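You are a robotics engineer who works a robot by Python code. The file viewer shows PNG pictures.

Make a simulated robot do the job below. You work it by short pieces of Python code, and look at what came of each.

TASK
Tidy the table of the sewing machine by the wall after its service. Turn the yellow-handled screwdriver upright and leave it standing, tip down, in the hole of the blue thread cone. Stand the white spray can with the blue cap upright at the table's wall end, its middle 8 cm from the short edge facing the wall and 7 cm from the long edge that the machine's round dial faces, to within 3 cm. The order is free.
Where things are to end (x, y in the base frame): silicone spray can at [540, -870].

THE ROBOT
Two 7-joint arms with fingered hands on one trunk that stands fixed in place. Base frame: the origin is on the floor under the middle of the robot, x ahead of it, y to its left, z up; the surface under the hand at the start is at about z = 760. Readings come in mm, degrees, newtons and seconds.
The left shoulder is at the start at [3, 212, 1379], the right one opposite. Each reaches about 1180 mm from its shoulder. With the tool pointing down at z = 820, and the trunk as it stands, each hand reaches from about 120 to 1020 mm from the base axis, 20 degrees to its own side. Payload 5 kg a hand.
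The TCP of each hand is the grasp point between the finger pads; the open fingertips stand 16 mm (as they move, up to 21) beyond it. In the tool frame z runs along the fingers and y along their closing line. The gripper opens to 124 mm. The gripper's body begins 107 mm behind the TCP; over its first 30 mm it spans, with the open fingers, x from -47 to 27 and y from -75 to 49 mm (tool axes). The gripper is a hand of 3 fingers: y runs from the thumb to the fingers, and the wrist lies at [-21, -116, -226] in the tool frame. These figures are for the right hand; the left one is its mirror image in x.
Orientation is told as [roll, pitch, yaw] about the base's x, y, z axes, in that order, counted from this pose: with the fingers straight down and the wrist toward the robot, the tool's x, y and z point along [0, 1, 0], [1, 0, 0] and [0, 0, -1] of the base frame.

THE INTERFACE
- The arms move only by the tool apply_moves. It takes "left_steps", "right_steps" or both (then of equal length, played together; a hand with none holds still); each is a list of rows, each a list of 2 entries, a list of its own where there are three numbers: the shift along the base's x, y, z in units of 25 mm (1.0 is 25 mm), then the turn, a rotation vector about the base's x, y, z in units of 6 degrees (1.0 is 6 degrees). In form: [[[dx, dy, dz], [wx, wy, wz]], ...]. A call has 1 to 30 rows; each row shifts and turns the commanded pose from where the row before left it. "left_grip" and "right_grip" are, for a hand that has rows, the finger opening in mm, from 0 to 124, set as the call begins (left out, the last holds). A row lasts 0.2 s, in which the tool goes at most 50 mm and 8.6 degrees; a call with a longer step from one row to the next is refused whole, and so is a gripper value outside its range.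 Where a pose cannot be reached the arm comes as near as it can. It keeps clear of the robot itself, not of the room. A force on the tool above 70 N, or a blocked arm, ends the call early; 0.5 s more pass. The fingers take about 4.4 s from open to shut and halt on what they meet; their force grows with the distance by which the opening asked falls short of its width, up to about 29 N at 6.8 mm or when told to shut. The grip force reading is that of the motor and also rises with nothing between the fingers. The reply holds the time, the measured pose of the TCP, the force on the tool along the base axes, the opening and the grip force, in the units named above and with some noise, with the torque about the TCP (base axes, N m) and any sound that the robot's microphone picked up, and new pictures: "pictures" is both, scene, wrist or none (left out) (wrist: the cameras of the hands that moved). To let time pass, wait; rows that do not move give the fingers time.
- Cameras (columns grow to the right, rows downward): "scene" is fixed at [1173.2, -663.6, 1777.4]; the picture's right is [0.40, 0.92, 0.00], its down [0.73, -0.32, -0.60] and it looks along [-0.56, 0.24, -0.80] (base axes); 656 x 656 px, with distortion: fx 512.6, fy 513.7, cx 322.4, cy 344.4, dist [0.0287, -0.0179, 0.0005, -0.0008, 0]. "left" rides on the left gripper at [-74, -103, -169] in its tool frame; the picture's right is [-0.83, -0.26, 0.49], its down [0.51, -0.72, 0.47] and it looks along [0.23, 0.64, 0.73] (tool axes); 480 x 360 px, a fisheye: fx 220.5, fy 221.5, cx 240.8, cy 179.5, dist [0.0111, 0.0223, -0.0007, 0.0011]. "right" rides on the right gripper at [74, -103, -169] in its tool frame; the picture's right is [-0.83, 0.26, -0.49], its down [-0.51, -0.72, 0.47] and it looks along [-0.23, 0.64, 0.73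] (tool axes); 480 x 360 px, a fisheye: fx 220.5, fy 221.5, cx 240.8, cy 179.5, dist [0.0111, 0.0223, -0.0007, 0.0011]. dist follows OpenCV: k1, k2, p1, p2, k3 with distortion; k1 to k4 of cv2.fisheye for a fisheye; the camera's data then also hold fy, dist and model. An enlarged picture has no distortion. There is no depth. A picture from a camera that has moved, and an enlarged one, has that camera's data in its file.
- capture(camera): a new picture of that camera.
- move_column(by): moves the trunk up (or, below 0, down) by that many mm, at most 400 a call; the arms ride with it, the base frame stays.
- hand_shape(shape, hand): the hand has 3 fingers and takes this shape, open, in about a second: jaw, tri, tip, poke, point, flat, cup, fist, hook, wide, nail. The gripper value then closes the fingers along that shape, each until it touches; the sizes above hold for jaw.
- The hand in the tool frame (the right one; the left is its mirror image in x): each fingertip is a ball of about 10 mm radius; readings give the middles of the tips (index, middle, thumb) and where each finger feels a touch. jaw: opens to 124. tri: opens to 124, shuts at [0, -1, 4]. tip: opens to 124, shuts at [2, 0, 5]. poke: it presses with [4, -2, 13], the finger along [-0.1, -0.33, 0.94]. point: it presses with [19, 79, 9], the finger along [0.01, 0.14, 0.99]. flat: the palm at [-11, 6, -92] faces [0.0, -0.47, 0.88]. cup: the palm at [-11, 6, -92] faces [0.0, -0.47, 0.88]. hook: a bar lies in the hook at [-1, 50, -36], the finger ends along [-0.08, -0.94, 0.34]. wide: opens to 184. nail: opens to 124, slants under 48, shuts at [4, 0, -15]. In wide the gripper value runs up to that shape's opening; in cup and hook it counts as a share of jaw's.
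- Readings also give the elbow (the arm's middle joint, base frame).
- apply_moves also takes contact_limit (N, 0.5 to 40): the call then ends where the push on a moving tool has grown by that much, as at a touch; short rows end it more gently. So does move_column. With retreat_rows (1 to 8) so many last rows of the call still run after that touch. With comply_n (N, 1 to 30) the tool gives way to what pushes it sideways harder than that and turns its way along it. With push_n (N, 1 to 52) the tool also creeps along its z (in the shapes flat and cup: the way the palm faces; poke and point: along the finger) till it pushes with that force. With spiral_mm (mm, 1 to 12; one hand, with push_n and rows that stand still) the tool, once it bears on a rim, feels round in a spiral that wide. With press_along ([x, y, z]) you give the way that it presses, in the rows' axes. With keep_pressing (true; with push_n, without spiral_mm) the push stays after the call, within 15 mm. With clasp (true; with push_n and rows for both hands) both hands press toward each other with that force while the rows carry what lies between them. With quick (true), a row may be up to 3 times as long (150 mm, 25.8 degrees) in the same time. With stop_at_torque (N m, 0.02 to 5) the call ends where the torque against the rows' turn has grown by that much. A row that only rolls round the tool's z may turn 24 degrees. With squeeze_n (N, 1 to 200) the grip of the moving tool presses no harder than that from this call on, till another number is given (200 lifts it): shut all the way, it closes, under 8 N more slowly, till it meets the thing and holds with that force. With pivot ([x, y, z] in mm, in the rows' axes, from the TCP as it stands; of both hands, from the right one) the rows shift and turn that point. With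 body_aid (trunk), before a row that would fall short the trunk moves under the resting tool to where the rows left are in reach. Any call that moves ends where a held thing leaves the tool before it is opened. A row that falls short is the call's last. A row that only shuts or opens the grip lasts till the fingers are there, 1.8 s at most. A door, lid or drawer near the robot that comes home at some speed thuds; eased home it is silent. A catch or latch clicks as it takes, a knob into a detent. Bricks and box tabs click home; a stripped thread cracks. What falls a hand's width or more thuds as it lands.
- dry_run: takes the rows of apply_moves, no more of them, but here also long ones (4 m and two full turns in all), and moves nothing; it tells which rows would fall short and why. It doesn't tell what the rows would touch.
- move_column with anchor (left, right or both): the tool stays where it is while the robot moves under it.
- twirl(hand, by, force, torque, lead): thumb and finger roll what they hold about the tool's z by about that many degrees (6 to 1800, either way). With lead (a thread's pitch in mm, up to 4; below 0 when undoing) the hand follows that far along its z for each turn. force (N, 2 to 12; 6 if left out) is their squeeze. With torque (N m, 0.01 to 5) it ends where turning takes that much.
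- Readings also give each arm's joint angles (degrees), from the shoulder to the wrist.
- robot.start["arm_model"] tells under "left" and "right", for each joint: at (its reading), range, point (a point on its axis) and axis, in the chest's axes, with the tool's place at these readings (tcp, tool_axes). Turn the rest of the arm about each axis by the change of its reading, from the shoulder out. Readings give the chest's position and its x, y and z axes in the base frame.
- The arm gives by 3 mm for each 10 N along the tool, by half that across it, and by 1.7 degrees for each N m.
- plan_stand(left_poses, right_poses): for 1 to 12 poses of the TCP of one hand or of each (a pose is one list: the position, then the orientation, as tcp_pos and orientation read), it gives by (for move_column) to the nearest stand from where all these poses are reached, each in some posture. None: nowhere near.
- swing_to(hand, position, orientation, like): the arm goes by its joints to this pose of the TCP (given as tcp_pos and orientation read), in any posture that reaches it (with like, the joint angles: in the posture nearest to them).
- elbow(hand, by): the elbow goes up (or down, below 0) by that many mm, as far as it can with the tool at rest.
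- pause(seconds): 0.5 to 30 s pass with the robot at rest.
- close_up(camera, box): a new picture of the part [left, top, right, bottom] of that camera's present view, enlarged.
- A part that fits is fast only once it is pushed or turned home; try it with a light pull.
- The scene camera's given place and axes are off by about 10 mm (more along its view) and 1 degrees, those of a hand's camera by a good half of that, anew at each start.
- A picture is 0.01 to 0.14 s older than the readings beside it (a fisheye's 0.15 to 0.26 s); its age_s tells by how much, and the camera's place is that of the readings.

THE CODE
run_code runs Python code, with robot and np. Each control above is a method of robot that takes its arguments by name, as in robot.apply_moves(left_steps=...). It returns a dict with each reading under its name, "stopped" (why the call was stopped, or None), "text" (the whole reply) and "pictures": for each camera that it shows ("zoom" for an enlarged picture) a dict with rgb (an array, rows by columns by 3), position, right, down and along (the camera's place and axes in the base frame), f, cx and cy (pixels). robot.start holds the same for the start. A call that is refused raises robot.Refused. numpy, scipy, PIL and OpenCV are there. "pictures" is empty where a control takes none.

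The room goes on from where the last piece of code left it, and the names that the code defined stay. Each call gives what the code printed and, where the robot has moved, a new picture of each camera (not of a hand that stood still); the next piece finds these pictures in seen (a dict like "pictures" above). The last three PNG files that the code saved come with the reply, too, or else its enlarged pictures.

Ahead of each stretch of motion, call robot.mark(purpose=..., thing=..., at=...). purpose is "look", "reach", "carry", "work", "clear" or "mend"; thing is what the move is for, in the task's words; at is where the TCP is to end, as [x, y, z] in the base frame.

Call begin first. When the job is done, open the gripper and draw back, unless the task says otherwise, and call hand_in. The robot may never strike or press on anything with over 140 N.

Request:
begin()

```text
The code runs in /workdir/runs/start0.
t: 0.0
left_tcp_pos: [794.2, -73.7, 1123.6]
left_orientation: [0.0, 0.0, 0.0]
left_force: [-0.9, -0.2, -0.1]
left_moment: [0.02, 0.0, -0.01]
left_width: 123.7
left_grip_force: 0.2
left_shape: jaw
left_fingertips: [[-9.1, 71.3, 3.4], [15.6, 70.9, 5.4], [0.1, -71.3, 2.0]]
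left_joint angles: [69.0, 10.8, -52.5, 85.2, 26.3, -92.9, 49.6]
left_elbow: [434.8, 273.4, 1180.9]
right_tcp_pos: [452.6, -465.1, 1162.5]
right_orientation: [0.0, 0.0, 0.0]
right_force: [-0.3, 0.2, 0.0]
right_moment: [0.02, 0.02, 0.01]
right_width: 123.6
right_grip_force: 0.0
right_shape: jaw
right_fingertips: [[8.4, 70.8, 3.9], [-15.5, 71.9, 4.3], [-0.5, -71.9, 1.6]]
right_joint angles: [-15.5, 67.3, 37.0, 133.3, 64.8, -80.9, 28.0]
right_elbow: [-33.5, -659.0, 1217.0]
trunk travel left (down, up): [-563.0, 0.0]
chest position: [-16.7, -0.3, 1380.9]
chest axes: [[0.9931, 0.0, -0.1172], [0.0, 1.0, 0.0], [0.1172, 0.0, 0.9931]]
at 0 s; pictures: scene, right, left
```

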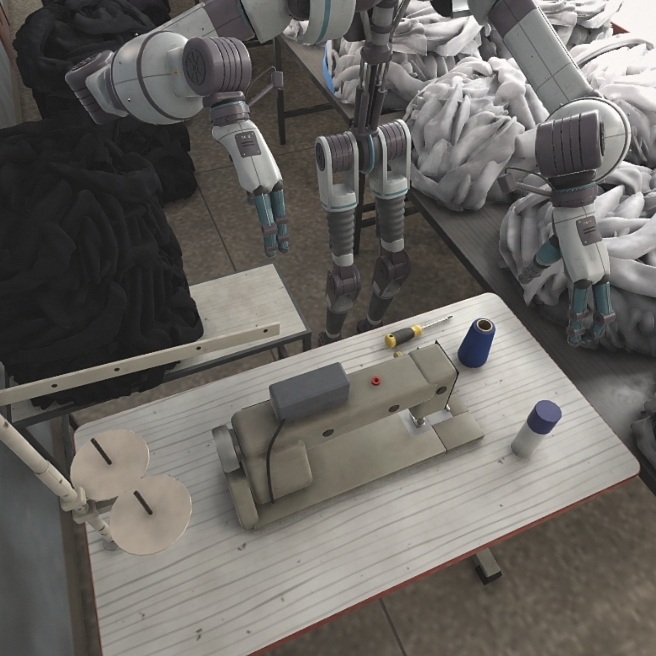

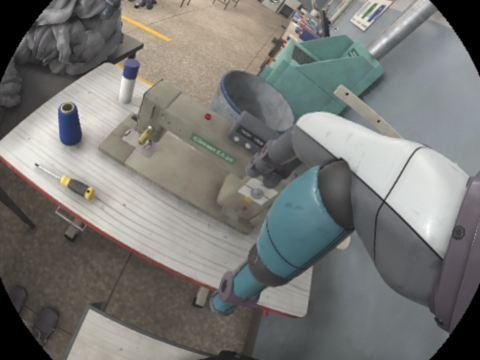

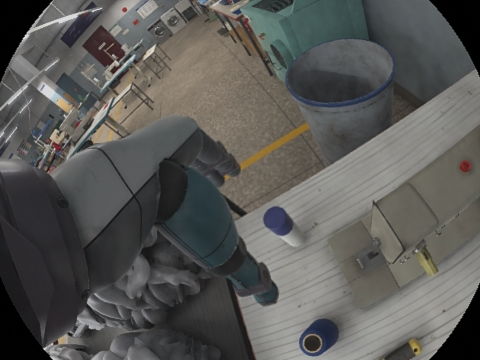

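```python
from PIL import Image
import cv2
print(robot.start.keys())
S=robot.start['pictures']
for k,v in S.items():
    print(k,{a:b for a,b in v.items() if a!='rgb'})
print(robot.start['arm_model'])
z1=robot.close_up(camera='scene',box=[370,290,510,400])
print({a:b for a,b in z1['pictures']['zoom'].items() if a!='rgb'}, z1['pictures']['zoom']['rgb'].shape)
z2=robot.close_up(camera='scene',box=[480,370,590,480])
z3=robot.close_up(camera='scene',box=[0,380,260,640])
```

```text
dict_keys(['stopped', 'text', 't', 'left_tcp_pos', 'left_orientation', 'left_force', 'left_moment', 'left_width', 'left_grip_force', 'left_shape', 'left_fingertips', 'left_joint angles', 'left_elbow', 'right_tcp_pos', 'right_orientation', 'right_force', 'right_moment', 'right_width', 'right_grip_force', 'right_shape', 'right_fingertips', 'right_joint angles', 'right_elbow', 'trunk travel left (down, up)', 'chest position', 'chest axes', 'pictures', 'arm_model'])
scene {'position': array([1173.2, -663.6, 1777.4]), 'right': array([0.3955, 0.9185, 0.    ]), 'down': array([ 0.7316, -0.3151, -0.6045]), 'along': array([-0.5552,  0.2391, -0.7966]), 'f': 512.6, 'cx': 322.4, 'cy': 344.4, 'fy': 513.7, 'dist': array([ 0.0287, -0.0179,  0.0005, -0.0008,  0.    ]), 'model': 'radial', 'age_s': 0.034}
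right {'position': array([ 347.7, -390.8, 1330.4]), 'right': array([ 0.2623, -0.8304,  0.4916]), 'down': array([-0.7215, -0.507 , -0.4715]), 'along': array([ 0.6407, -0.231 , -0.7321]), 'f': 220.5, 'cx': 240.8, 'cy': 179.5, 'fy': 221.5, 'dist': array([ 0.0111,  0.0223, -0.0007,  0.0011]), 'model': 'fisheye', 'age_s': 0.233}
left {'position': array([ 692.7, -148.4, 1292.9]), 'right': array([-0.2616, -0.8291, -0.4942]), 'down': array([-0.7215,  0.508 , -0.4705]), 'along': array([ 0.6411,  0.2335, -0.7311]), 'f': 220.5, 'cx': 240.8, 'cy': 179.5, 'fy': 221.5, 'dist': array([ 0.0111,  0.0223, -0.0007,  0.0011]), 'model': 'fisheye', 'age_s': 0.232}
{'left': {'at': [69.03, 10.82, -52.49, 85.19, 26.29, -92.93, 49.64], 'range': [[-66.0, 170.0], [-23.0, 147.0], [-147.0, 147.0], [2.0, 144.0], [-164.0, 164.0], [-115.0, 115.0], [-172.0, 172.0]], 'point': [[20.0, 127.9, 0.0], [20.0, 211.7, 0.0], [151.6, 238.7, -50.5], [471.6, 273.5, -149.7], [564.4, 175.1, -95.4], [694.3, -53.3, 49.9], [732.3, -53.3, 10.1]], 'axis': [[0.0, -1.0, 0.0], [0.3579, 0.0, 0.9337], [-0.9172, -0.1877, 0.3516], [-0.1772, -0.5981, -0.7816], [-0.4326, 0.7607, -0.484], [-0.5505, -0.648, -0.5264], [-0.691, -0.0003, 0.7229]], 'slides': [False, False, False, False, False, False, False], 'tcp': [835.7, -74.6, -160.5], 'tool_axes': [[-0.0005, 1.0, -0.0001], [0.9932, 0.0005, 0.1168], [0.1168, 0.0, -0.9932]]}, 'right': {'at': [-15.54, 67.26, 36.96, 133.33, 64.82, -80.89, 27.99], 'range': [[-66.0, 170.0], [-23.0, 147.0], [-147.0, 147.0], [2.0, 144.0], [-164.0, 164.0], [-115.0, 115.0], [-172.0, 172.0]], 'point': [[20.0, -128.0, 0.0], [20.0, -211.7, 0.0], [5.1, -344.1, -53.4], [3.4, -661.3, -166.6], [127.8, -625.6, -99.5], [349.7, -486.3, 47.2], [387.8, -486.2, 7.5]], 'axis': [[0.0, -1.0, 0.0], [-0.9635, 0.0, 0.2678], [-0.1035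, -0.9223, -0.3724], [-0.3818, -0.3088, 0.8711], [0.7391, 0.4639, 0.4884], [0.3397, -0.8828, 0.3244], [0.6913, 0.0005, -0.7226]], 'slides': [False, False, False, False, False, False, False], 'tcp': [491.2, -464.8, -163.2], 'tool_axes': [[-0.0006, 1.0, 0.0001], [0.9931, 0.0006, 0.1173], [0.1173, 0.0002, -0.9931]]}}
{'position': array([1173.2, -663.6, 1777.4]), 'right': array([0.3955, 0.9185, 0.    ]), 'down': array([ 0.7316, -0.3151, -0.6045]), 'along': array([-0.5552,  0.2391, -0.7966]), 'f': 2410.2, 'cx': -223.9, 'cy': 325.2, 'age_s': 0.034} (656, 656, 3)
at 0 s; pictures: 002_zoom.png, 003_zoom.png, 004_zoom.png
```

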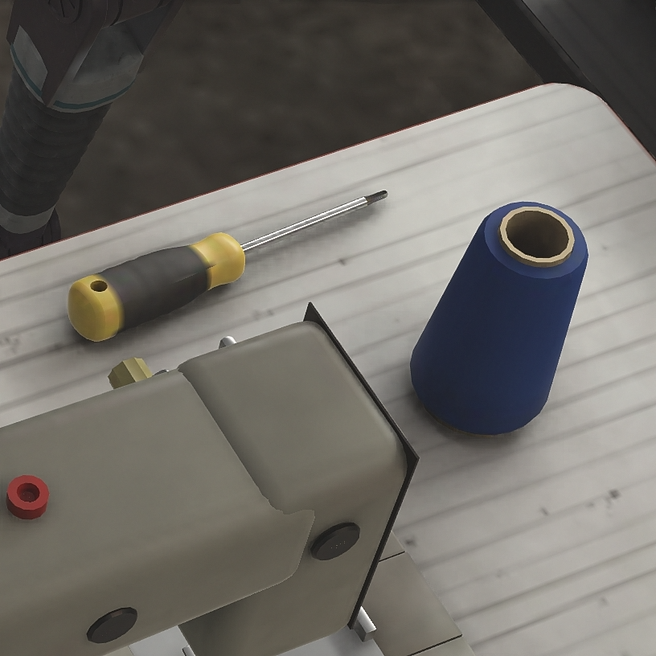

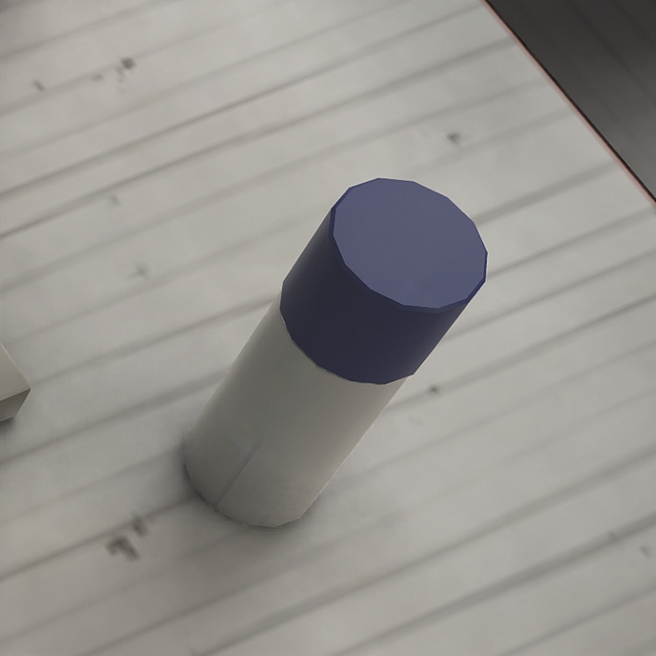

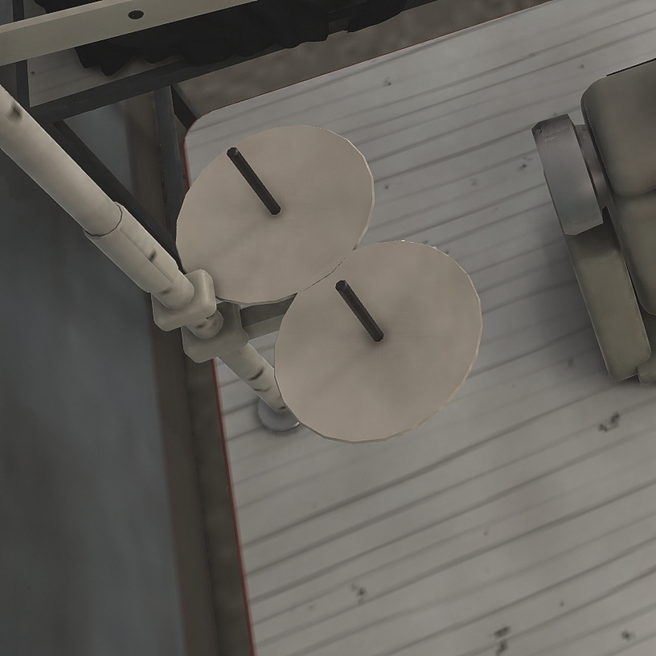

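```python
def ray(P,u,v):
    f=P['f'];fy=P.get('fy',f)
    K=np.array([[f,0,P['cx']],[0,fy,P['cy']],[0,0,1.]])
    pt=np.array([[[u,v]]],float)
    m=P.get('model')
    if m=='fisheye': n=cv2.fisheye.undistortPoints(pt,K,np.array(P['dist'],float))[0,0]
    elif m=='radial': n=cv2.undistortPoints(pt,K,np.array(P['dist'],float))[0,0]
    else: n=[(u-P['cx'])/f,(v-P['cy'])/fy]
    d=n[0]*np.array(P['right'])+n[1]*np.array(P['down'])+np.array(P['along'])
    return np.array(P['position'],float),d/np.linalg.norm(d)
def proj(P,X):
    X=np.atleast_2d(np.array(X,float))-np.array(P['position'])
    c=np.stack([X@np.array(P['right']),X@np.array(P['down']),X@np.array(P['along'])],1)
    f=P['f'];fy=P.get('fy',f)
    K=np.array([[f,0,P['cx']],[0,fy,P['cy']],[0,0,1.]])
    m=P.get('model')
    if m=='fisheye': o=cv2.fisheye.projectPoints(c[None],np.zeros(3),np.zeros(3),K,np.array(P['dist'],float))[0][0]
    elif m=='radial': o=cv2.projectPoints(c,np.zeros(3),np.zeros(3),K,np.array(P['dist'],float))[0][:,0]
    else: o=np.stack([c[:,0]/c[:,2]*f+P['cx'],c[:,1]/c[:,2]*fy+P['cy']],1)
    return o
def onz(P,u,v,z):
    o,d=ray(P,u,v); return o+d*(z-o[2])/d[2]
def tri(*obs):
    A=np.zeros((3,3));b=np.zeros(3);R=[ray(*o) for o in obs]
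    for o,d in R:
        M=np.eye(3)-np.outer(d,d);A+=M;b+=M@o
    X=np.linalg.solve(A,b)
    return X.round(1),[round(float(np.linalg.norm(np.cross(X-o,d))),1) for o,d in R]
def zoom(cam,box,name=None):
    p=robot.close_up(camera=cam,box=box)['pictures']['zoom']
    if name: Image.fromarray(p['rgb']).save(name)
    return p
Z1=z1['pictures']['zoom'];Z2=z2['pictures']['zoom'];Z3=z3['pictures']['zoom']
R1=zoom('right',[15,85,135,215])
L1=zoom('left',[250,195,440,360])
R2=zoom('right',[130,50,400,330])
for p in (R1,L1,R2): print({a:b for a,b in p.items() if a!='rgb'},p['rgb'].shape)
```

```text
{'position': array([ 347.7, -390.8, 1330.4]), 'right': array([ 0.2623, -0.8304,  0.4916]), 'down': array([-0.7215, -0.507 , -0.4715]), 'along': array([ 0.6407, -0.231 , -0.7321]), 'f': 419.6, 'cx': 698.6, 'cy': 334.6, 'age_s': 0.233} (480, 480, 3)
{'position': array([ 692.7, -148.4, 1292.9]), 'right': array([-0.2616, -0.8291, -0.4942]), 'down': array([-0.7215,  0.508 , -0.4705]), 'along': array([ 0.6411,  0.2335, -0.7311]), 'f': 228.3, 'cx': -9.7, 'cy': -9.7, 'age_s': 0.232} (480, 480, 3)
{'position': array([ 347.7, -390.8, 1330.4]), 'right': array([ 0.2623, -0.8304,  0.4916]), 'down': array([-0.7215, -0.507 , -0.4715]), 'along': array([ 0.6407, -0.231 , -0.7321]), 'f': 268.2, 'cx': 186.7, 'cy': 215.7, 'age_s': 0.233} (480, 480, 3)
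at 0 s; pictures: 005_zoom.png, 006_zoom.png, 007_zoom.png
```

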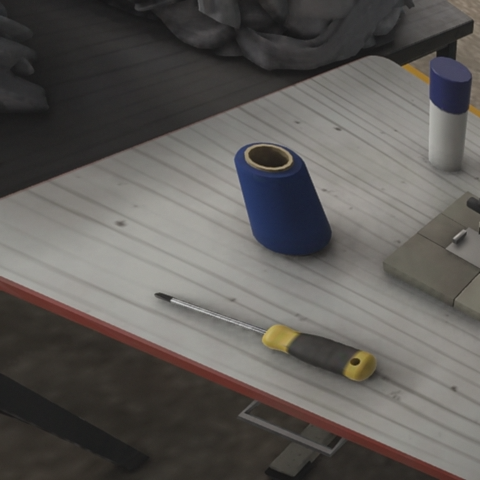

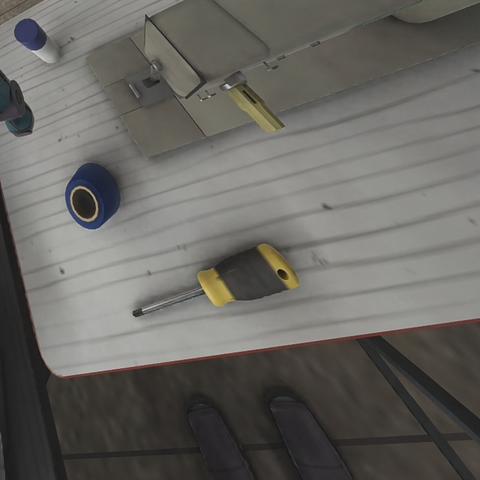

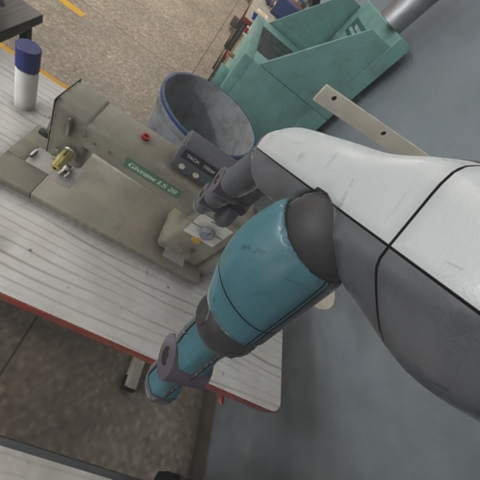

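```python
print('tip',tri((Z1,387,193),(R1,155,295),(L1,132,315)))
print('tip s/r',tri((Z1,387,193),(R1,155,295)),'r/l',tri((R1,155,295),(L1,132,315)))
print('shaft start',tri((Z1,243,248),(R1,266,333),(L1,203,290)))
print('hole in handle',tri((Z1,98,286),(R1,355,361),(L1,282,274)))
print('cone top',tri((Z1,537,234),(R1,268,156),(L1,84,204)))
print('cone top r/l',tri((R1,268,156),(L1,84,204)),tri((Z1,537,234),(L1,84,204)),tri((Z1,537,234),(R1,268,156)))
print('can top',tri((Z2,409,244),(R1,451,69),(L1,27,31)))
print('red',tri((Z1,27,492),(R2,146,136),(S['left'],466,166)))
for n,p in dict(c1=(Z1,575,78),c2=(Z3,182,124),c3=(S['scene'],644,472),e=(Z3,255,650),f=(S['scene'],250,655),g=(Z1,0,260), h=(R2,283,412), i=(R2,283,320), j=(R1,0,277),k=(R1,440,465),l=(L1,50,376),m=(L1,479,318)).items():
    print(n,onz(*p,760).round())
print('can bottom',onz(Z2,255,465,760), 'cone bottom',onz(Z1,478,372,760))
print('stand',onz(Z3,283,410,760))
print(proj(S['scene'],[[540,-870,760],[540,-870,910]]),proj(S['right'],[[540,-870,760],[540,-870,910]]))
for k in S: Image.fromarray(S[k]['rgb']).resize((S[k]['rgb'].shape[1]*2,S[k]['rgb'].shape[0]*2),Image.LANCZOS).save(f'big_{k}.png')
```

```text
tip (array([511.8,  -5.5, 751.6]), [3.6, 5.2, 7.3])
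tip s/r (array([508.2,  -4.6, 753.3]), [2.3, 2.3]) r/l (array([513.3,  -1.8, 744.8]), [5.6, 5.6])
shaft start (array([ 523. , -107.3,  763.3]), [4.1, 5.8, 9.1])
hole in handle (array([ 529.6, -198.4,  783.2]), [5.9, 4.8, 8.4])
cone top (array([644.5, -34.6, 881.3]), [3.0, 6.6, 6.6])
cone top r/l (array([646.3, -31.8, 878.3]), [6.3, 6.3]) (array([650. , -42.3, 891.4]), [2.1, 2.1]) (array([641. , -32.3, 880.9]), [3.7, 3.7])
can top (array([889. , -65.2, 914.9]), [3.9, 6.6, 3.6])
red (array([ 750.1, -369.8, 1001.4]), [7.0, 1.6, 6.1])
c1 [482. 134. 760.]
c2 [ 461. -955.  760.]
c3 [1034.  126.  760.]
e [ 896. -960.  760.]
f [1022. -732.  760.]
g [ 471. -229.  760.]
h [ 479. -961.  760.]
i [ 698. -951.  760.]
j [464.  78. 760.]
k [ 471. -331.  760.]
l [485. 133. 760.]
m [ 486. -324.  760.]
can bottom [891.18224508 -72.56031718 760.        ] cone bottom [637.25378963 -33.69525687 760.        ]
stand [ 741.5278012  -915.33524937  760.        ]
[[118.44831284 445.11941595]
 [ 93.82310016 410.09287319]] [[291.84620376 293.42316201]
 [326.86947686 287.68365268]]
at 0 s; pictures: big_scene.png, big_right.png, big_left.png
```

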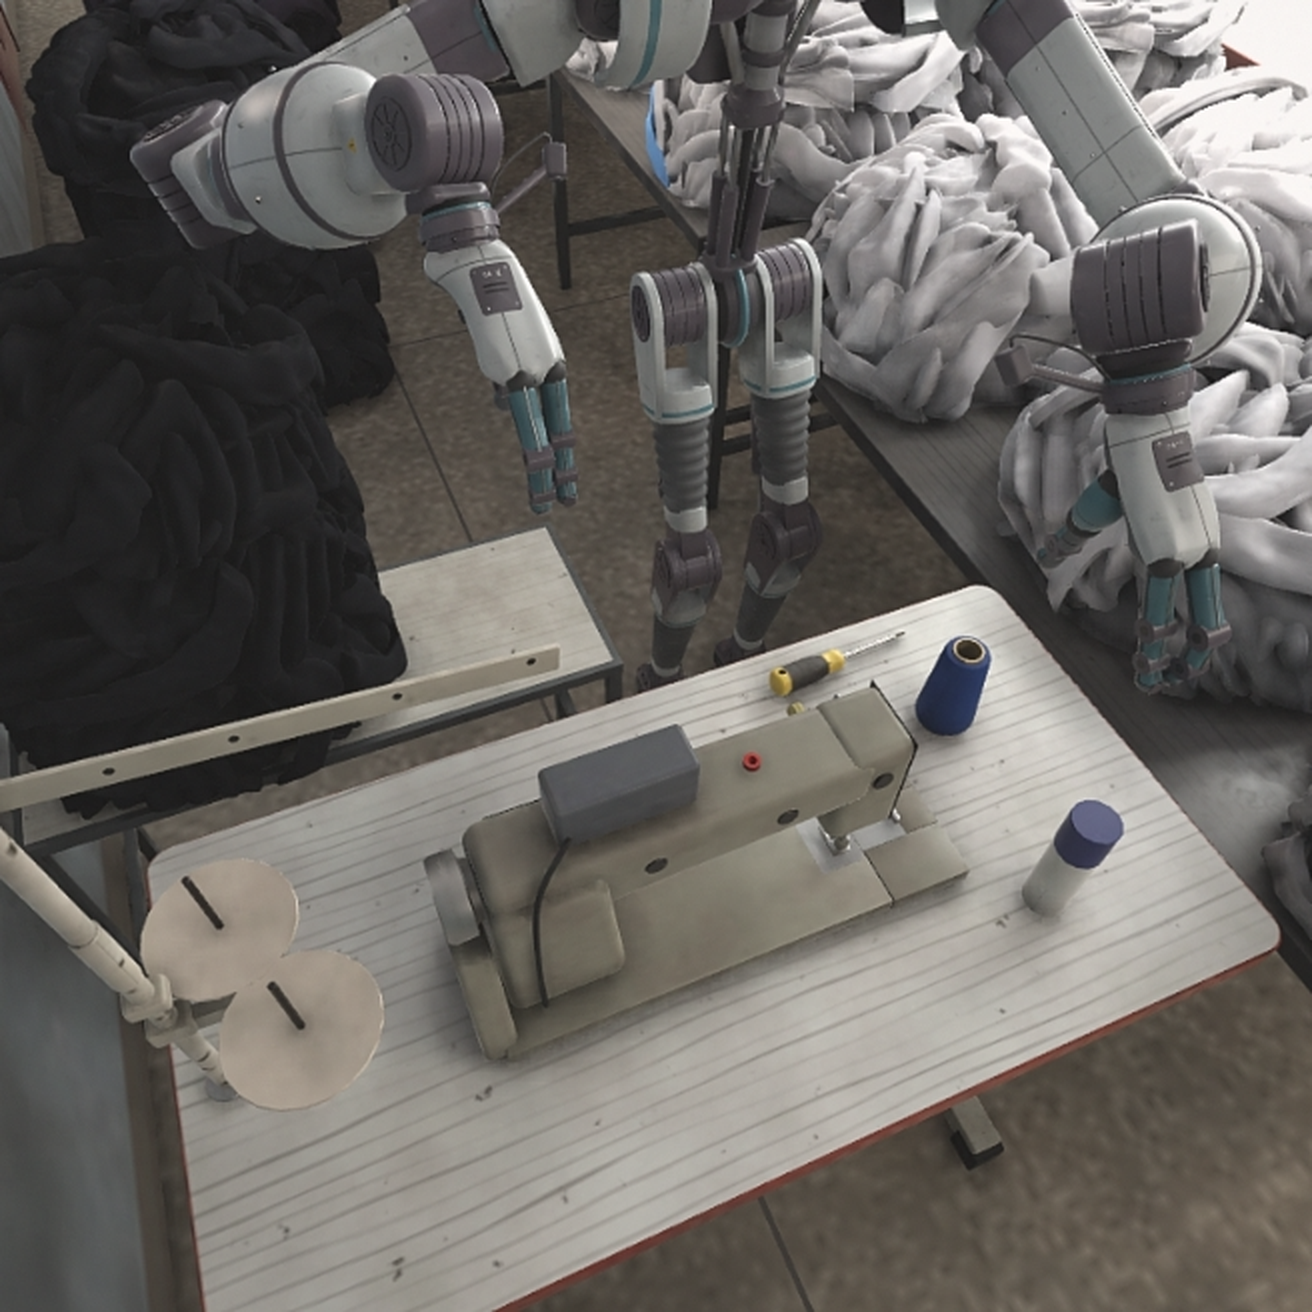

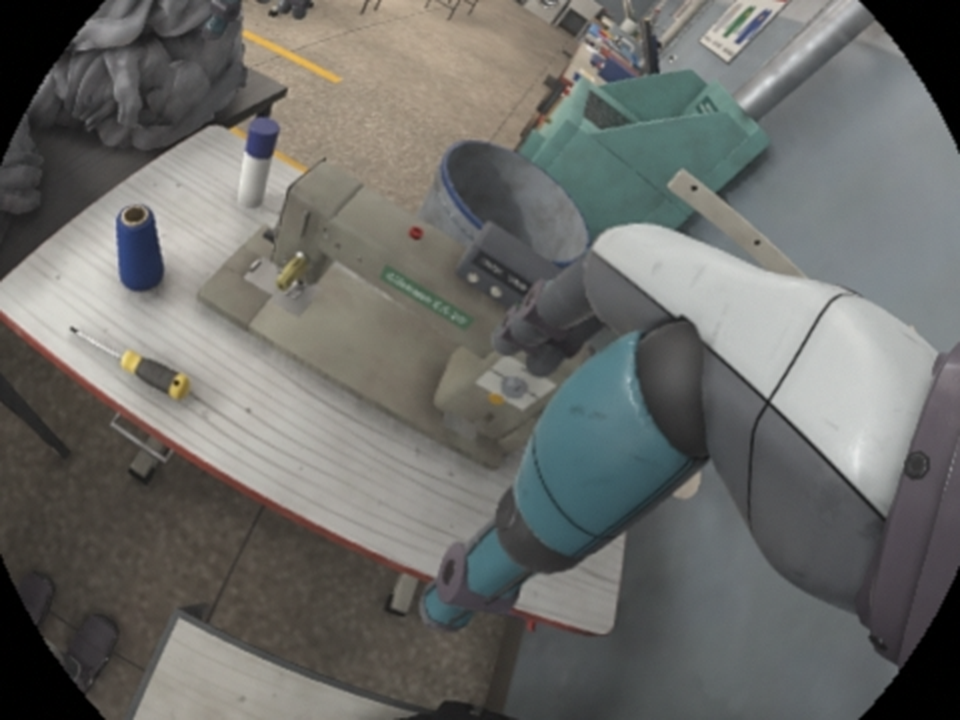

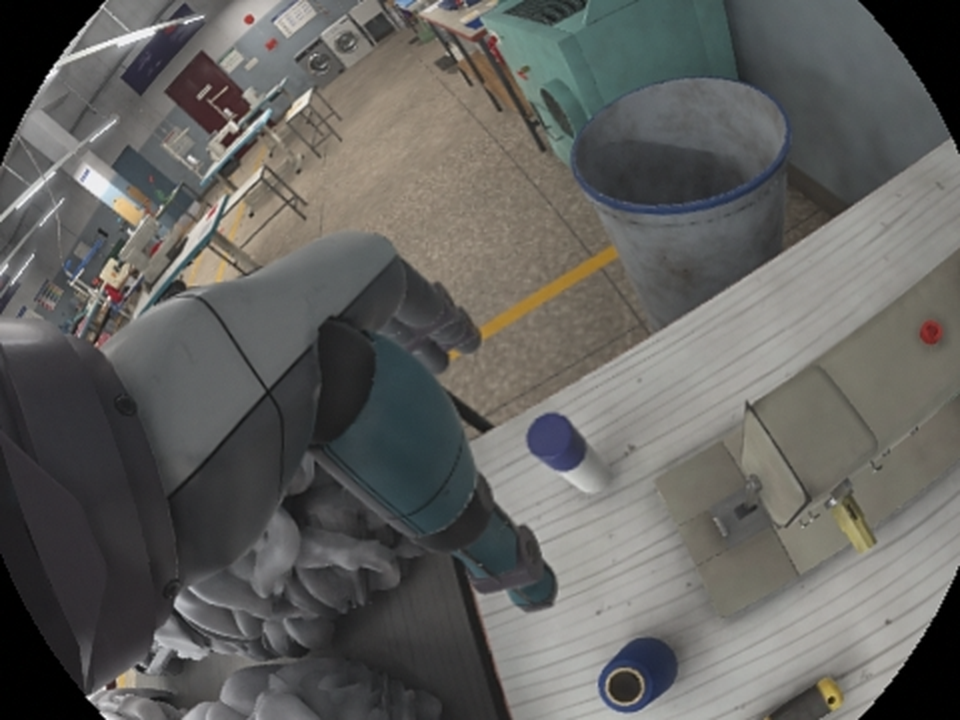

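```python
print('bar hole1',tri((S['scene'],265.3,330.5),(R2,335,97)))
print('bar hole2',tri((S['scene'],198.5,347.7),(R2,383,131)))
for z in range(800,1400,50): print(z,proj(Z3,[742,-915,z]).round(), onz(Z3,276,211,z).round(), onz(Z3,379,338,z).round())
Z4=zoom('scene',[220,165,330,275])
Z5=zoom('scene',[505,230,630,355])
R3=zoom('right',[200,210,370,330])
```

```text
bar hole1 (array([ 747.4, -561.5, 1239.5]), [2.1, 2.1])
bar hole2 (array([ 747.7, -650.5, 1247. ]), [3.4, 3.4])
800 [[266. 394.]] [ 599. -884.  800.] [ 734. -830.  800.]
850 [[242. 372.]] [ 628. -873.  850.] [ 756. -822.  850.]
900 [[216. 348.]] [ 658. -862.  900.] [ 779. -813.  900.]
950 [[188. 322.]] [ 687. -850.  950.] [ 801. -805.  950.]
1000 [[157. 293.]] [ 716. -839. 1000.] [ 823. -796. 1000.]
1050 [[122. 261.]] [ 746. -828. 1050.] [ 846. -788. 1050.]
1100 [[ 84. 225.]] [ 775. -817. 1100.] [ 868. -779. 1100.]
1150 [[ 41. 186.]] [ 805. -805. 1150.] [ 891. -770. 1150.]
1200 [[ -7. 141.]] [ 834. -794. 1200.] [ 913. -762. 1200.]
1250 [[-61.  91.]] [ 863. -783. 1250.] [ 936. -753. 1250.]
1300 [[-124.   33.]] [ 893. -771. 1300.] [ 958. -745. 1300.]
1350 [[-195.  -34.]] [ 922. -760. 1350.] [ 981. -736. 1350.]
at 0 s; pictures: 008_zoom.png, 009_zoom.png, 010_zoom.png
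```

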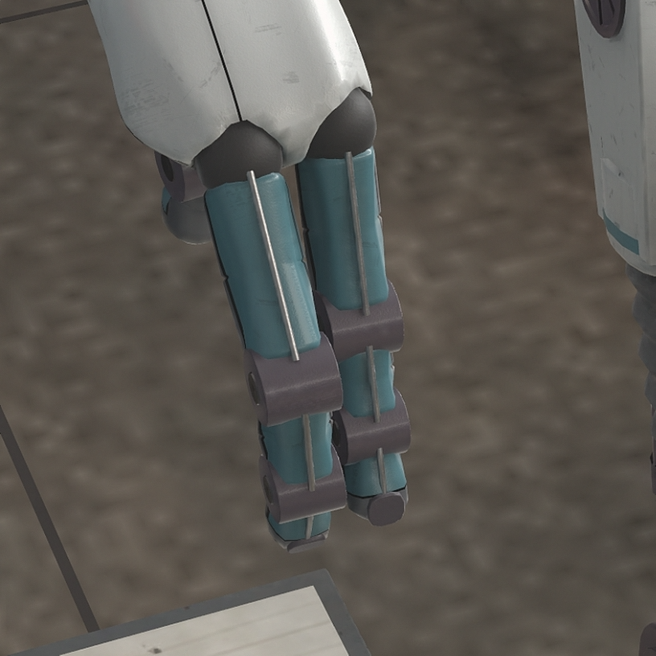

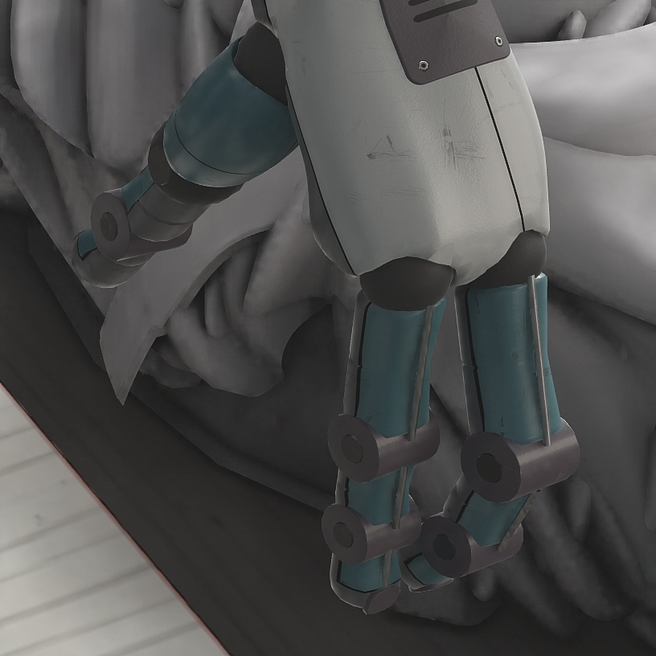

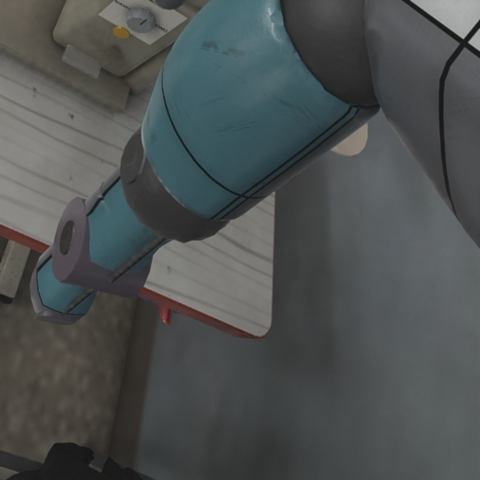

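```python
from scipy.spatial.transform import Rotation as Rot
R0=np.array([[0,1,0],[1,0,0],[0,0,-1.]]).T
def Rtool(o): return Rot.from_euler('xyz',o,degrees=True).as_matrix()@R0
def ori(R): return Rot.from_matrix(R@R0.T).as_euler('xyz',degrees=True)
def tips(r,h): return np.array(r[h+'_tcp_pos'])+np.array(r[h+'_fingertips'])@Rtool(r[h+'_orientation']).T
def draw(P,pts,name,rad=None,scale=1):
    im=np.ascontiguousarray(P['rgb']).copy()
    if scale!=1: im=cv2.resize(im,None,fx=scale,fy=scale,interpolation=cv2.INTER_CUBIC)
    for X in pts:
        u,v=proj(P,X)[0]
        r=2 if rad is None else int(scale*rad*P['f']/((np.array(X)-P['position'])@P['along']))
        if abs(u)<5000 and abs(v)<5000: cv2.circle(im,(int(round((u+.5)*scale-.5)),int(round((v+.5)*scale-.5))),max(r,1),(255,0,0),1)
    Image.fromarray(im).save(name)
st=robot.start
draw(Z4,tips(st,'right'),'a.png',10);draw(Z5,tips(st,'left'),'b.png',10)
print('side table corner',tri((S['scene'],311,331),(S['right'],90,304)))
print('dark table far corner', )
Z6=zoom('scene',[380,0,656,400],'c.png')
```

```text
side table corner (array([ 281. , -318.2,  583.1]), [1.7, 1.7])
dark table far corner
at 0 s; pictures: a.png, b.png, c.png
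```

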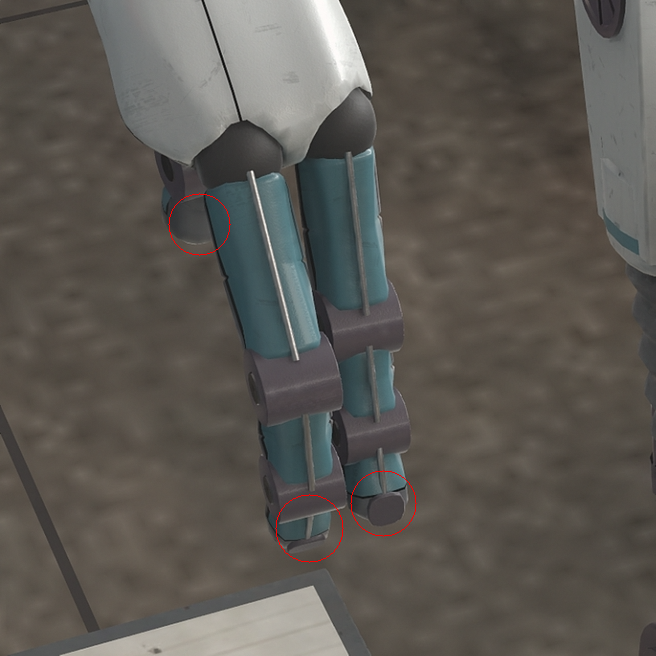

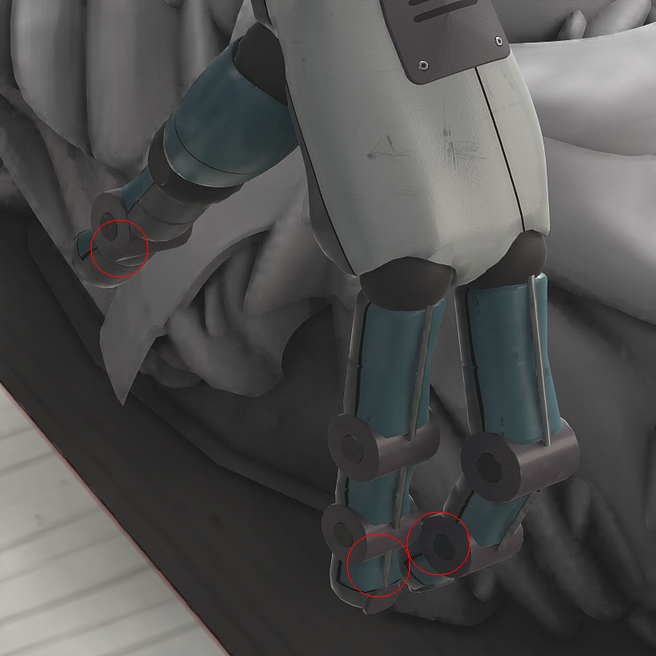

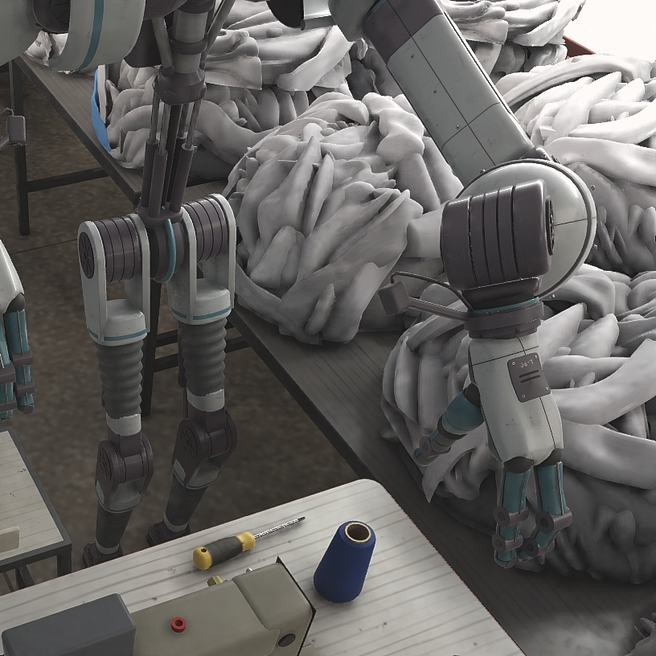

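```python
L2=zoom('left',[285,290,355,360])
R4=zoom('right',[30,150,105,215])
Z7=zoom('scene',[380,290,460,370])
```

```text
at 0 s; pictures: 012_zoom.png, 013_zoom.png, 014_zoom.png
```

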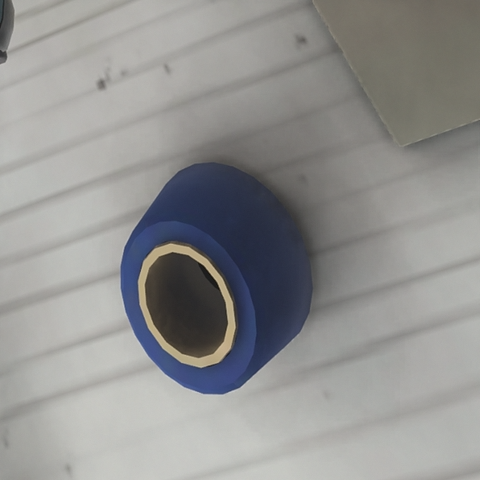

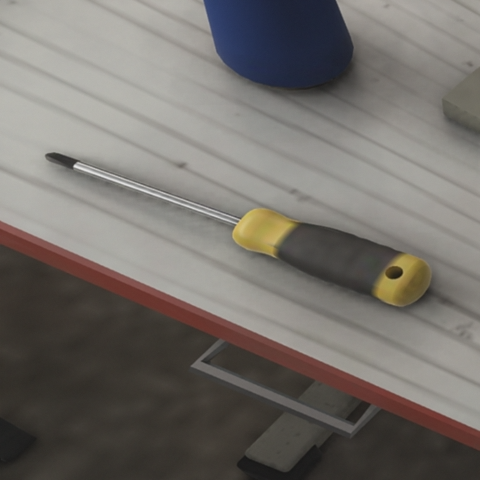

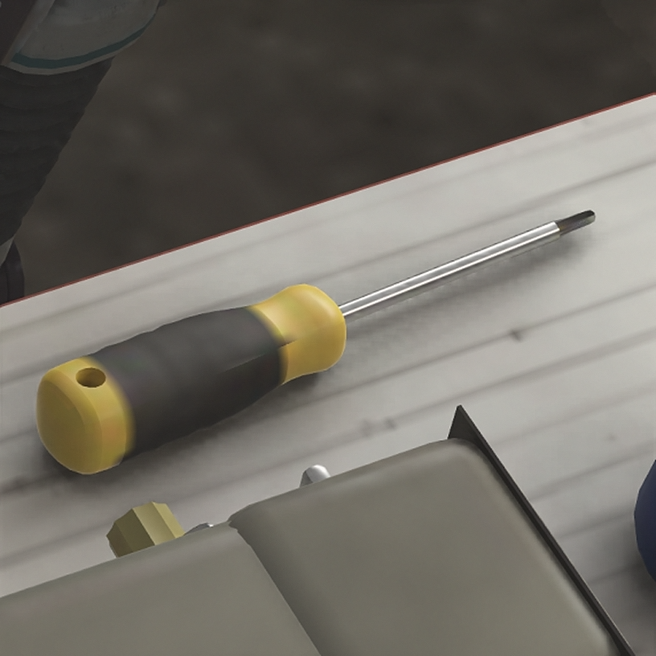

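```python
L3=zoom('left',[250,190,330,270])
R5=zoom('right',[50,55,150,150])
Z8=zoom('scene',[440,300,530,390])
```

```text
at 0 s; pictures: 015_zoom.png, 016_zoom.png, 017_zoom.png
```

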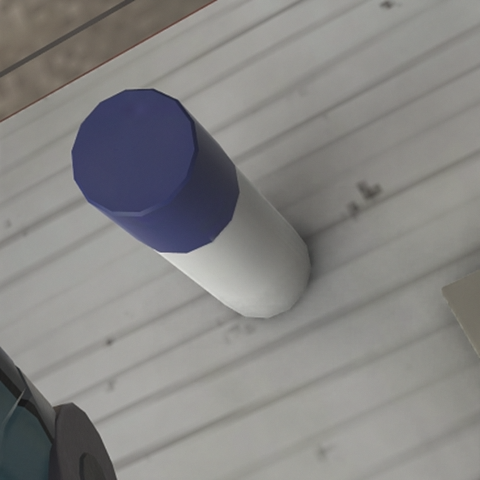

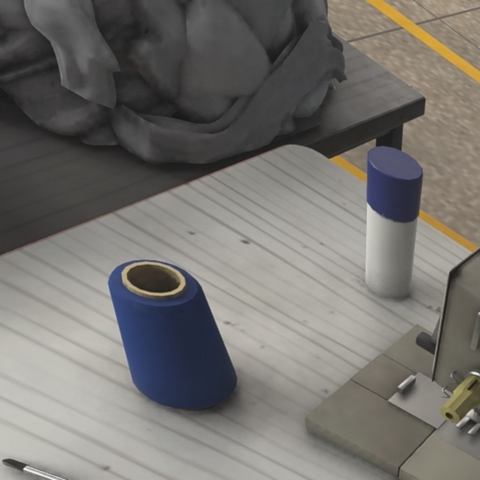

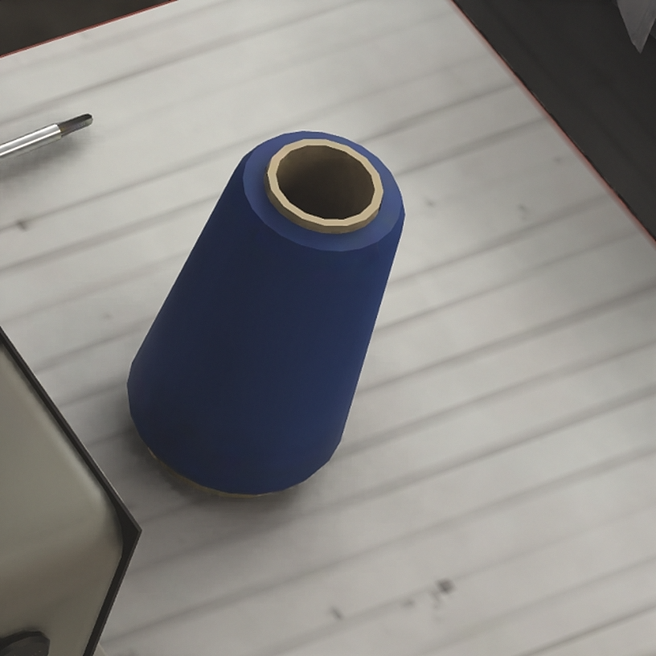

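```python
from scipy.optimize import least_squares
for p in (S['scene'],Z1,Z2,Z3,Z4,Z5,Z6,Z7,Z8): p['cam']='scene'
for p in (S['right'],R1,R2,R3,R4,R5): p['cam']='right'
for p in (S['left'],L1,L2,L3): p['cam']='left'
def zoom(cam,box,name=None):
    p=robot.close_up(camera=cam,box=[int(b) for b in box])['pictures']['zoom'];p['cam']=cam
    if name: Image.fromarray(p['rgb']).save(name)
    return p
CAL={'scene':np.zeros(6),'left':np.zeros(6),'right':np.zeros(6)}
def cor(P,cal=None,cam=None):
    c=(cal or CAL)[cam or P['cam']]
    M=np.stack([P['right'],P['down'],P['along']],1)
    M2=M@Rot.from_rotvec(c[:3],degrees=True).as_matrix()
    Q=dict(P);Q['position']=np.array(P['position'])+M@c[3:]
    Q['right'],Q['down'],Q['along']=M2.T
    return Q
OBS={
 'tip':[(Z7,595,214),(R4,46,156),(L1,132,315)],
 'blk':[(Z7,557,228),(R4,75,165)],
 'hole':[(Z7,90,377),(R4,394,272),(L1,282,274)],
 'cone':[(Z8,325,182),(R5,153.5,278),(L2,187,304)],
 'can':[(Z2,409,243),(R5,395,163),(L3,133,151)],
 'red':[(Z1,27,492),(R2,146,136),(S['left'],466.3,165.7)],
 'kA':[(Z7,517,335),(R4,181,164),(L1,182,246)],
 'kB':[(R1,120,223),(L1,62,270)],
 'kC':[(Z8,445,587),(R5,193,232),(L2,101,84)],
 'kD':[(Z2,453,137),(R5,245,241)],
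 'kE':[(Z1,12,342),(R4,465,329),(L1,320,260)],
 'kF':[(R1,453,388),(L1,327,206)],
 'kG':[(Z2,123,545),(L3,368,190)],
 'kH':[(Z2,434,390),(L3,109,342)],
 'kI':[(Z8,337,613),(L2,167,68)],
 'bed':[(L2,404,146),(R5,306,417)],
 'plate':[(Z7,459,405),(L1,187,98)],
 'bar1':[(S['scene'],265.3,330.5),(R2,335,97)],
 'bar2':[(S['scene'],198.5,347.7),(R2,383,131)],
 'side':[(S['scene'],311,331),(S['right'],90,304)],
}
tr=tips(st,'right');tl=tips(st,'left')
FIX=[(Z4,380,492,tr[0]),(Z4,298,518,tr[1]),(Z4,193,213,tr[2]),(Z5,365,580,tl[0]),(Z5,428,562,tl[1]),(Z5,103,258,tl[2])]
def BA(verbose=True):
    names=list(OBS);X0=np.array([tri(*OBS[n])[0] for n in names])
    cams=['scene','left','right']
    def res(p):
        cal={c:p[6*i:6*i+6] for i,c in enumerate(cams)}
        zt=p[18];X=p[19:].reshape(-1,3);r=[]
        for n,x in zip(names,X):
            for P,u,v in OBS[n]:
                o,d=ray(cor(P,cal),u,v);e=x-o
                r+=list(np.cross(e,d)/(0.3+0.0008*np.linalg.norm(e)))
            if n[0]=='k': r.append((x[2]-zt)/0.3)
        for P,u,v,x in FIX:
            o,d=ray(cor(P,cal),u,v);r+=list(np.cross(x-o,d)/2.5)
        r+=list(cal['scene']/np.array([.7,.7,.7,7,7,12]))+list(cal['left']/np.array([.4,.4,.4,4,4,5]))+list(cal['right']/np.array([.4,.4,.4,4,4,5]))
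        r.append((zt-760)/3)
        return np.array(r)
    s=least_squares(res,np.r_[np.zeros(18),760,X0.ravel()],loss='soft_l1')
    p=s.x
    for i,c in enumerate(cams): CAL[c]=p[6*i:6*i+6]
    PT=dict(zip(names,p[19:].reshape(-1,3)))
    if verbose:
        print({k:v.round(2) for k,v in CAL.items()},p[18],s.cost)
        for n in names: print(n,PT[n].round(1),tri(*[(cor(P),u,v) for P,u,v in OBS[n]])[1])
    return PT
PT=BA()
```

```text
{'scene': array([ 0.07, -0.23, -0.84,  8.58,  2.56,  0.82]), 'left': array([ -0.03,   0.05,   0.27,  -1.38,   1.57, -11.46]), 'right': array([-0.28,  0.19,  0.27, -1.38, -3.14,  4.89])} 760.6479467633864 291.7713632180538
tip [511.8  -8.9 763.2] [0.2, 1.1, 1.1]
blk [513.7 -24.7 765.6] [0.1, 0.1]
hole [ 528.5 -198.7  790.2] [0.8, 0.2, 0.7]
cone [642.3 -37.3 887.9] [0.9, 0.1, 0.9]
can [887.9 -65.1 917.1] [1.6, 1.0, 0.8]
red [ 746.9 -370.2 1004.5] [0.8, 0.1, 0.8]
kA [543.5 -57.  760.6] [16.3, 24.8, 30.6]
kB [563.8  72.6 760.6] [0.3, 0.3]
kC [724.6  -3.8 760.7] [32.5, 36.5, 14.6]
kD [824.7  56.  760.8] [14.4, 14.4]
kE [ 524.3 -245.4  760.7] [0.4, 0.2, 0.3]
kF [ 561.2 -291.5  760.6] [0.9, 0.9]
kG [ 896.6 -125.   760.6] [0.1, 0.1]
kH [887.9  17.1 760.6] [0.5, 0.5]
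kI [720.2 -43.4 760.6] [0.2, 0.2]
bed [ 658.9 -133.8  781.5] [0.4, 0.4]
plate [ 701.1 -205.6  976.2] [4.3, 4.3]
bar1 [ 749.6 -559.6 1236.5] [0.6, 0.6]
bar2 [ 750.2 -648.4 1243.2] [0.6, 0.6]
side [ 285.7 -318.2  586.2] [1.2, 1.2]
at 0 s; pictures: none, as the robot has not moved
```

```python
OBS['kA']=OBS['kA'][:2]
OBS['kC']=[(Z8,445,587),(L2,101,84)]
del OBS['kD'];del OBS['plate']
PT=BA()
print(proj(cor(R5),PT['kC']),proj(cor(R5),PT['kH']),proj(cor(R5),onz(cor(Z2),453,137,760)),proj(cor(R5),onz(cor(Z2),127,64,760)),proj(cor(L1),PT['kA']))
zc=PT['cone'][2]
for p in [(277,178),(374,187),(327,145),(325,219)]: print('inner',(onz(cor(Z8),*p,zc)-PT['cone']).round(1))
for p in [(331,228),(487,256),(380,179),(430,308)]: print('can',np.linalg.norm(onz(cor(Z2),*p,PT['can'][2])-PT['can']).round(1))
def circ(c,r,n=40,ax=(0,0,1)):
    ax=np.array(ax,float);ax/=np.linalg.norm(ax);a=np.cross(ax,[1,0.1,0.2]);a/=np.linalg.norm(a);b=np.cross(ax,a)
    return [np.array(c)+r*(np.cos(t)*a+np.sin(t)*b) for t in np.linspace(0,2*np.pi,n,endpoint=False)]
c=PT['can'];draw(cor(Z2),circ(c,23)+circ([c[0],c[1],760],23),'a.png');draw(cor(L3),circ(c,23)+circ([c[0],c[1],760],23),'b.png')
c=PT['cone'];draw(cor(Z8),circ(c,14)+circ([c[0],c[1],765],35),'c.png')
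```

```text
{'scene': array([ 0.05,  0.09, -0.95,  3.35,  2.62,  0.83]), 'left': array([-0.01,  0.2 ,  0.22, -4.49,  1.24, -9.98]), 'right': array([ 0.03,  0.21,  0.52, -1.87, -0.86,  4.04])} 760.4710582397835 11.42511730540029
tip [513.2  -7.1 764. ] [0.3, 0.8, 0.8]
blk [514.9 -22.8 766.6] [0.1, 0.1]
hole [ 529.6 -197.1  790.4] [0.9, 0.2, 0.7]
cone [643.8 -35.6 888.9] [0.4, 0.2, 0.5]
can [888.7 -64.  919.6] [0.9, 0.3, 0.5]
red [ 748.5 -369.6 1004.3] [0.2, 0.2, 0.2]
kA [543.8 -52.7 760.5] [0.4, 0.4]
kB [565.4  74.8 760.5] [0.2, 0.2]
kC [726.1  -3.  760.5] [0.2, 0.2]
kE [ 525.4 -243.9  760.5] [0.4, 0.1, 0.3]
kF [ 562.4 -290.   760.5] [1.0, 1.0]
kG [ 898.1 -123.6  760.5] [0.1, 0.1]
kH [889.4  18.6 760.5] [0.1, 0.1]
kI [721.6 -41.7 760.5] [0.1, 0.1]
bed [ 660.4 -132.2  782.8] [0.2, 0.2]
bar1 [ 749.8 -561.  1236.9] [0.5, 0.5]
bar2 [ 750.2 -650.  1243.3] [0.4, 0.4]
side [ 287.7 -315.8  586.3] [1.3, 1.3]
[[225.92687989 321.91574186]] [[320.26549783 242.85050674]] [[189.84338881 232.61267157]] [[226.76634229 322.63517565]] [[149.22464199 272.605163  ]]
inner [ -6.5 -12.5   0. ]
inner [ 7.8 13.2 -0. ]
inner [-11.9   9.3   0. ]
inner [12.9 -7.8  0. ]
can 23.2
can 25.4
can 24.2
can 23.2
at 0 s; pictures: a.png, b.png, c.png
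```

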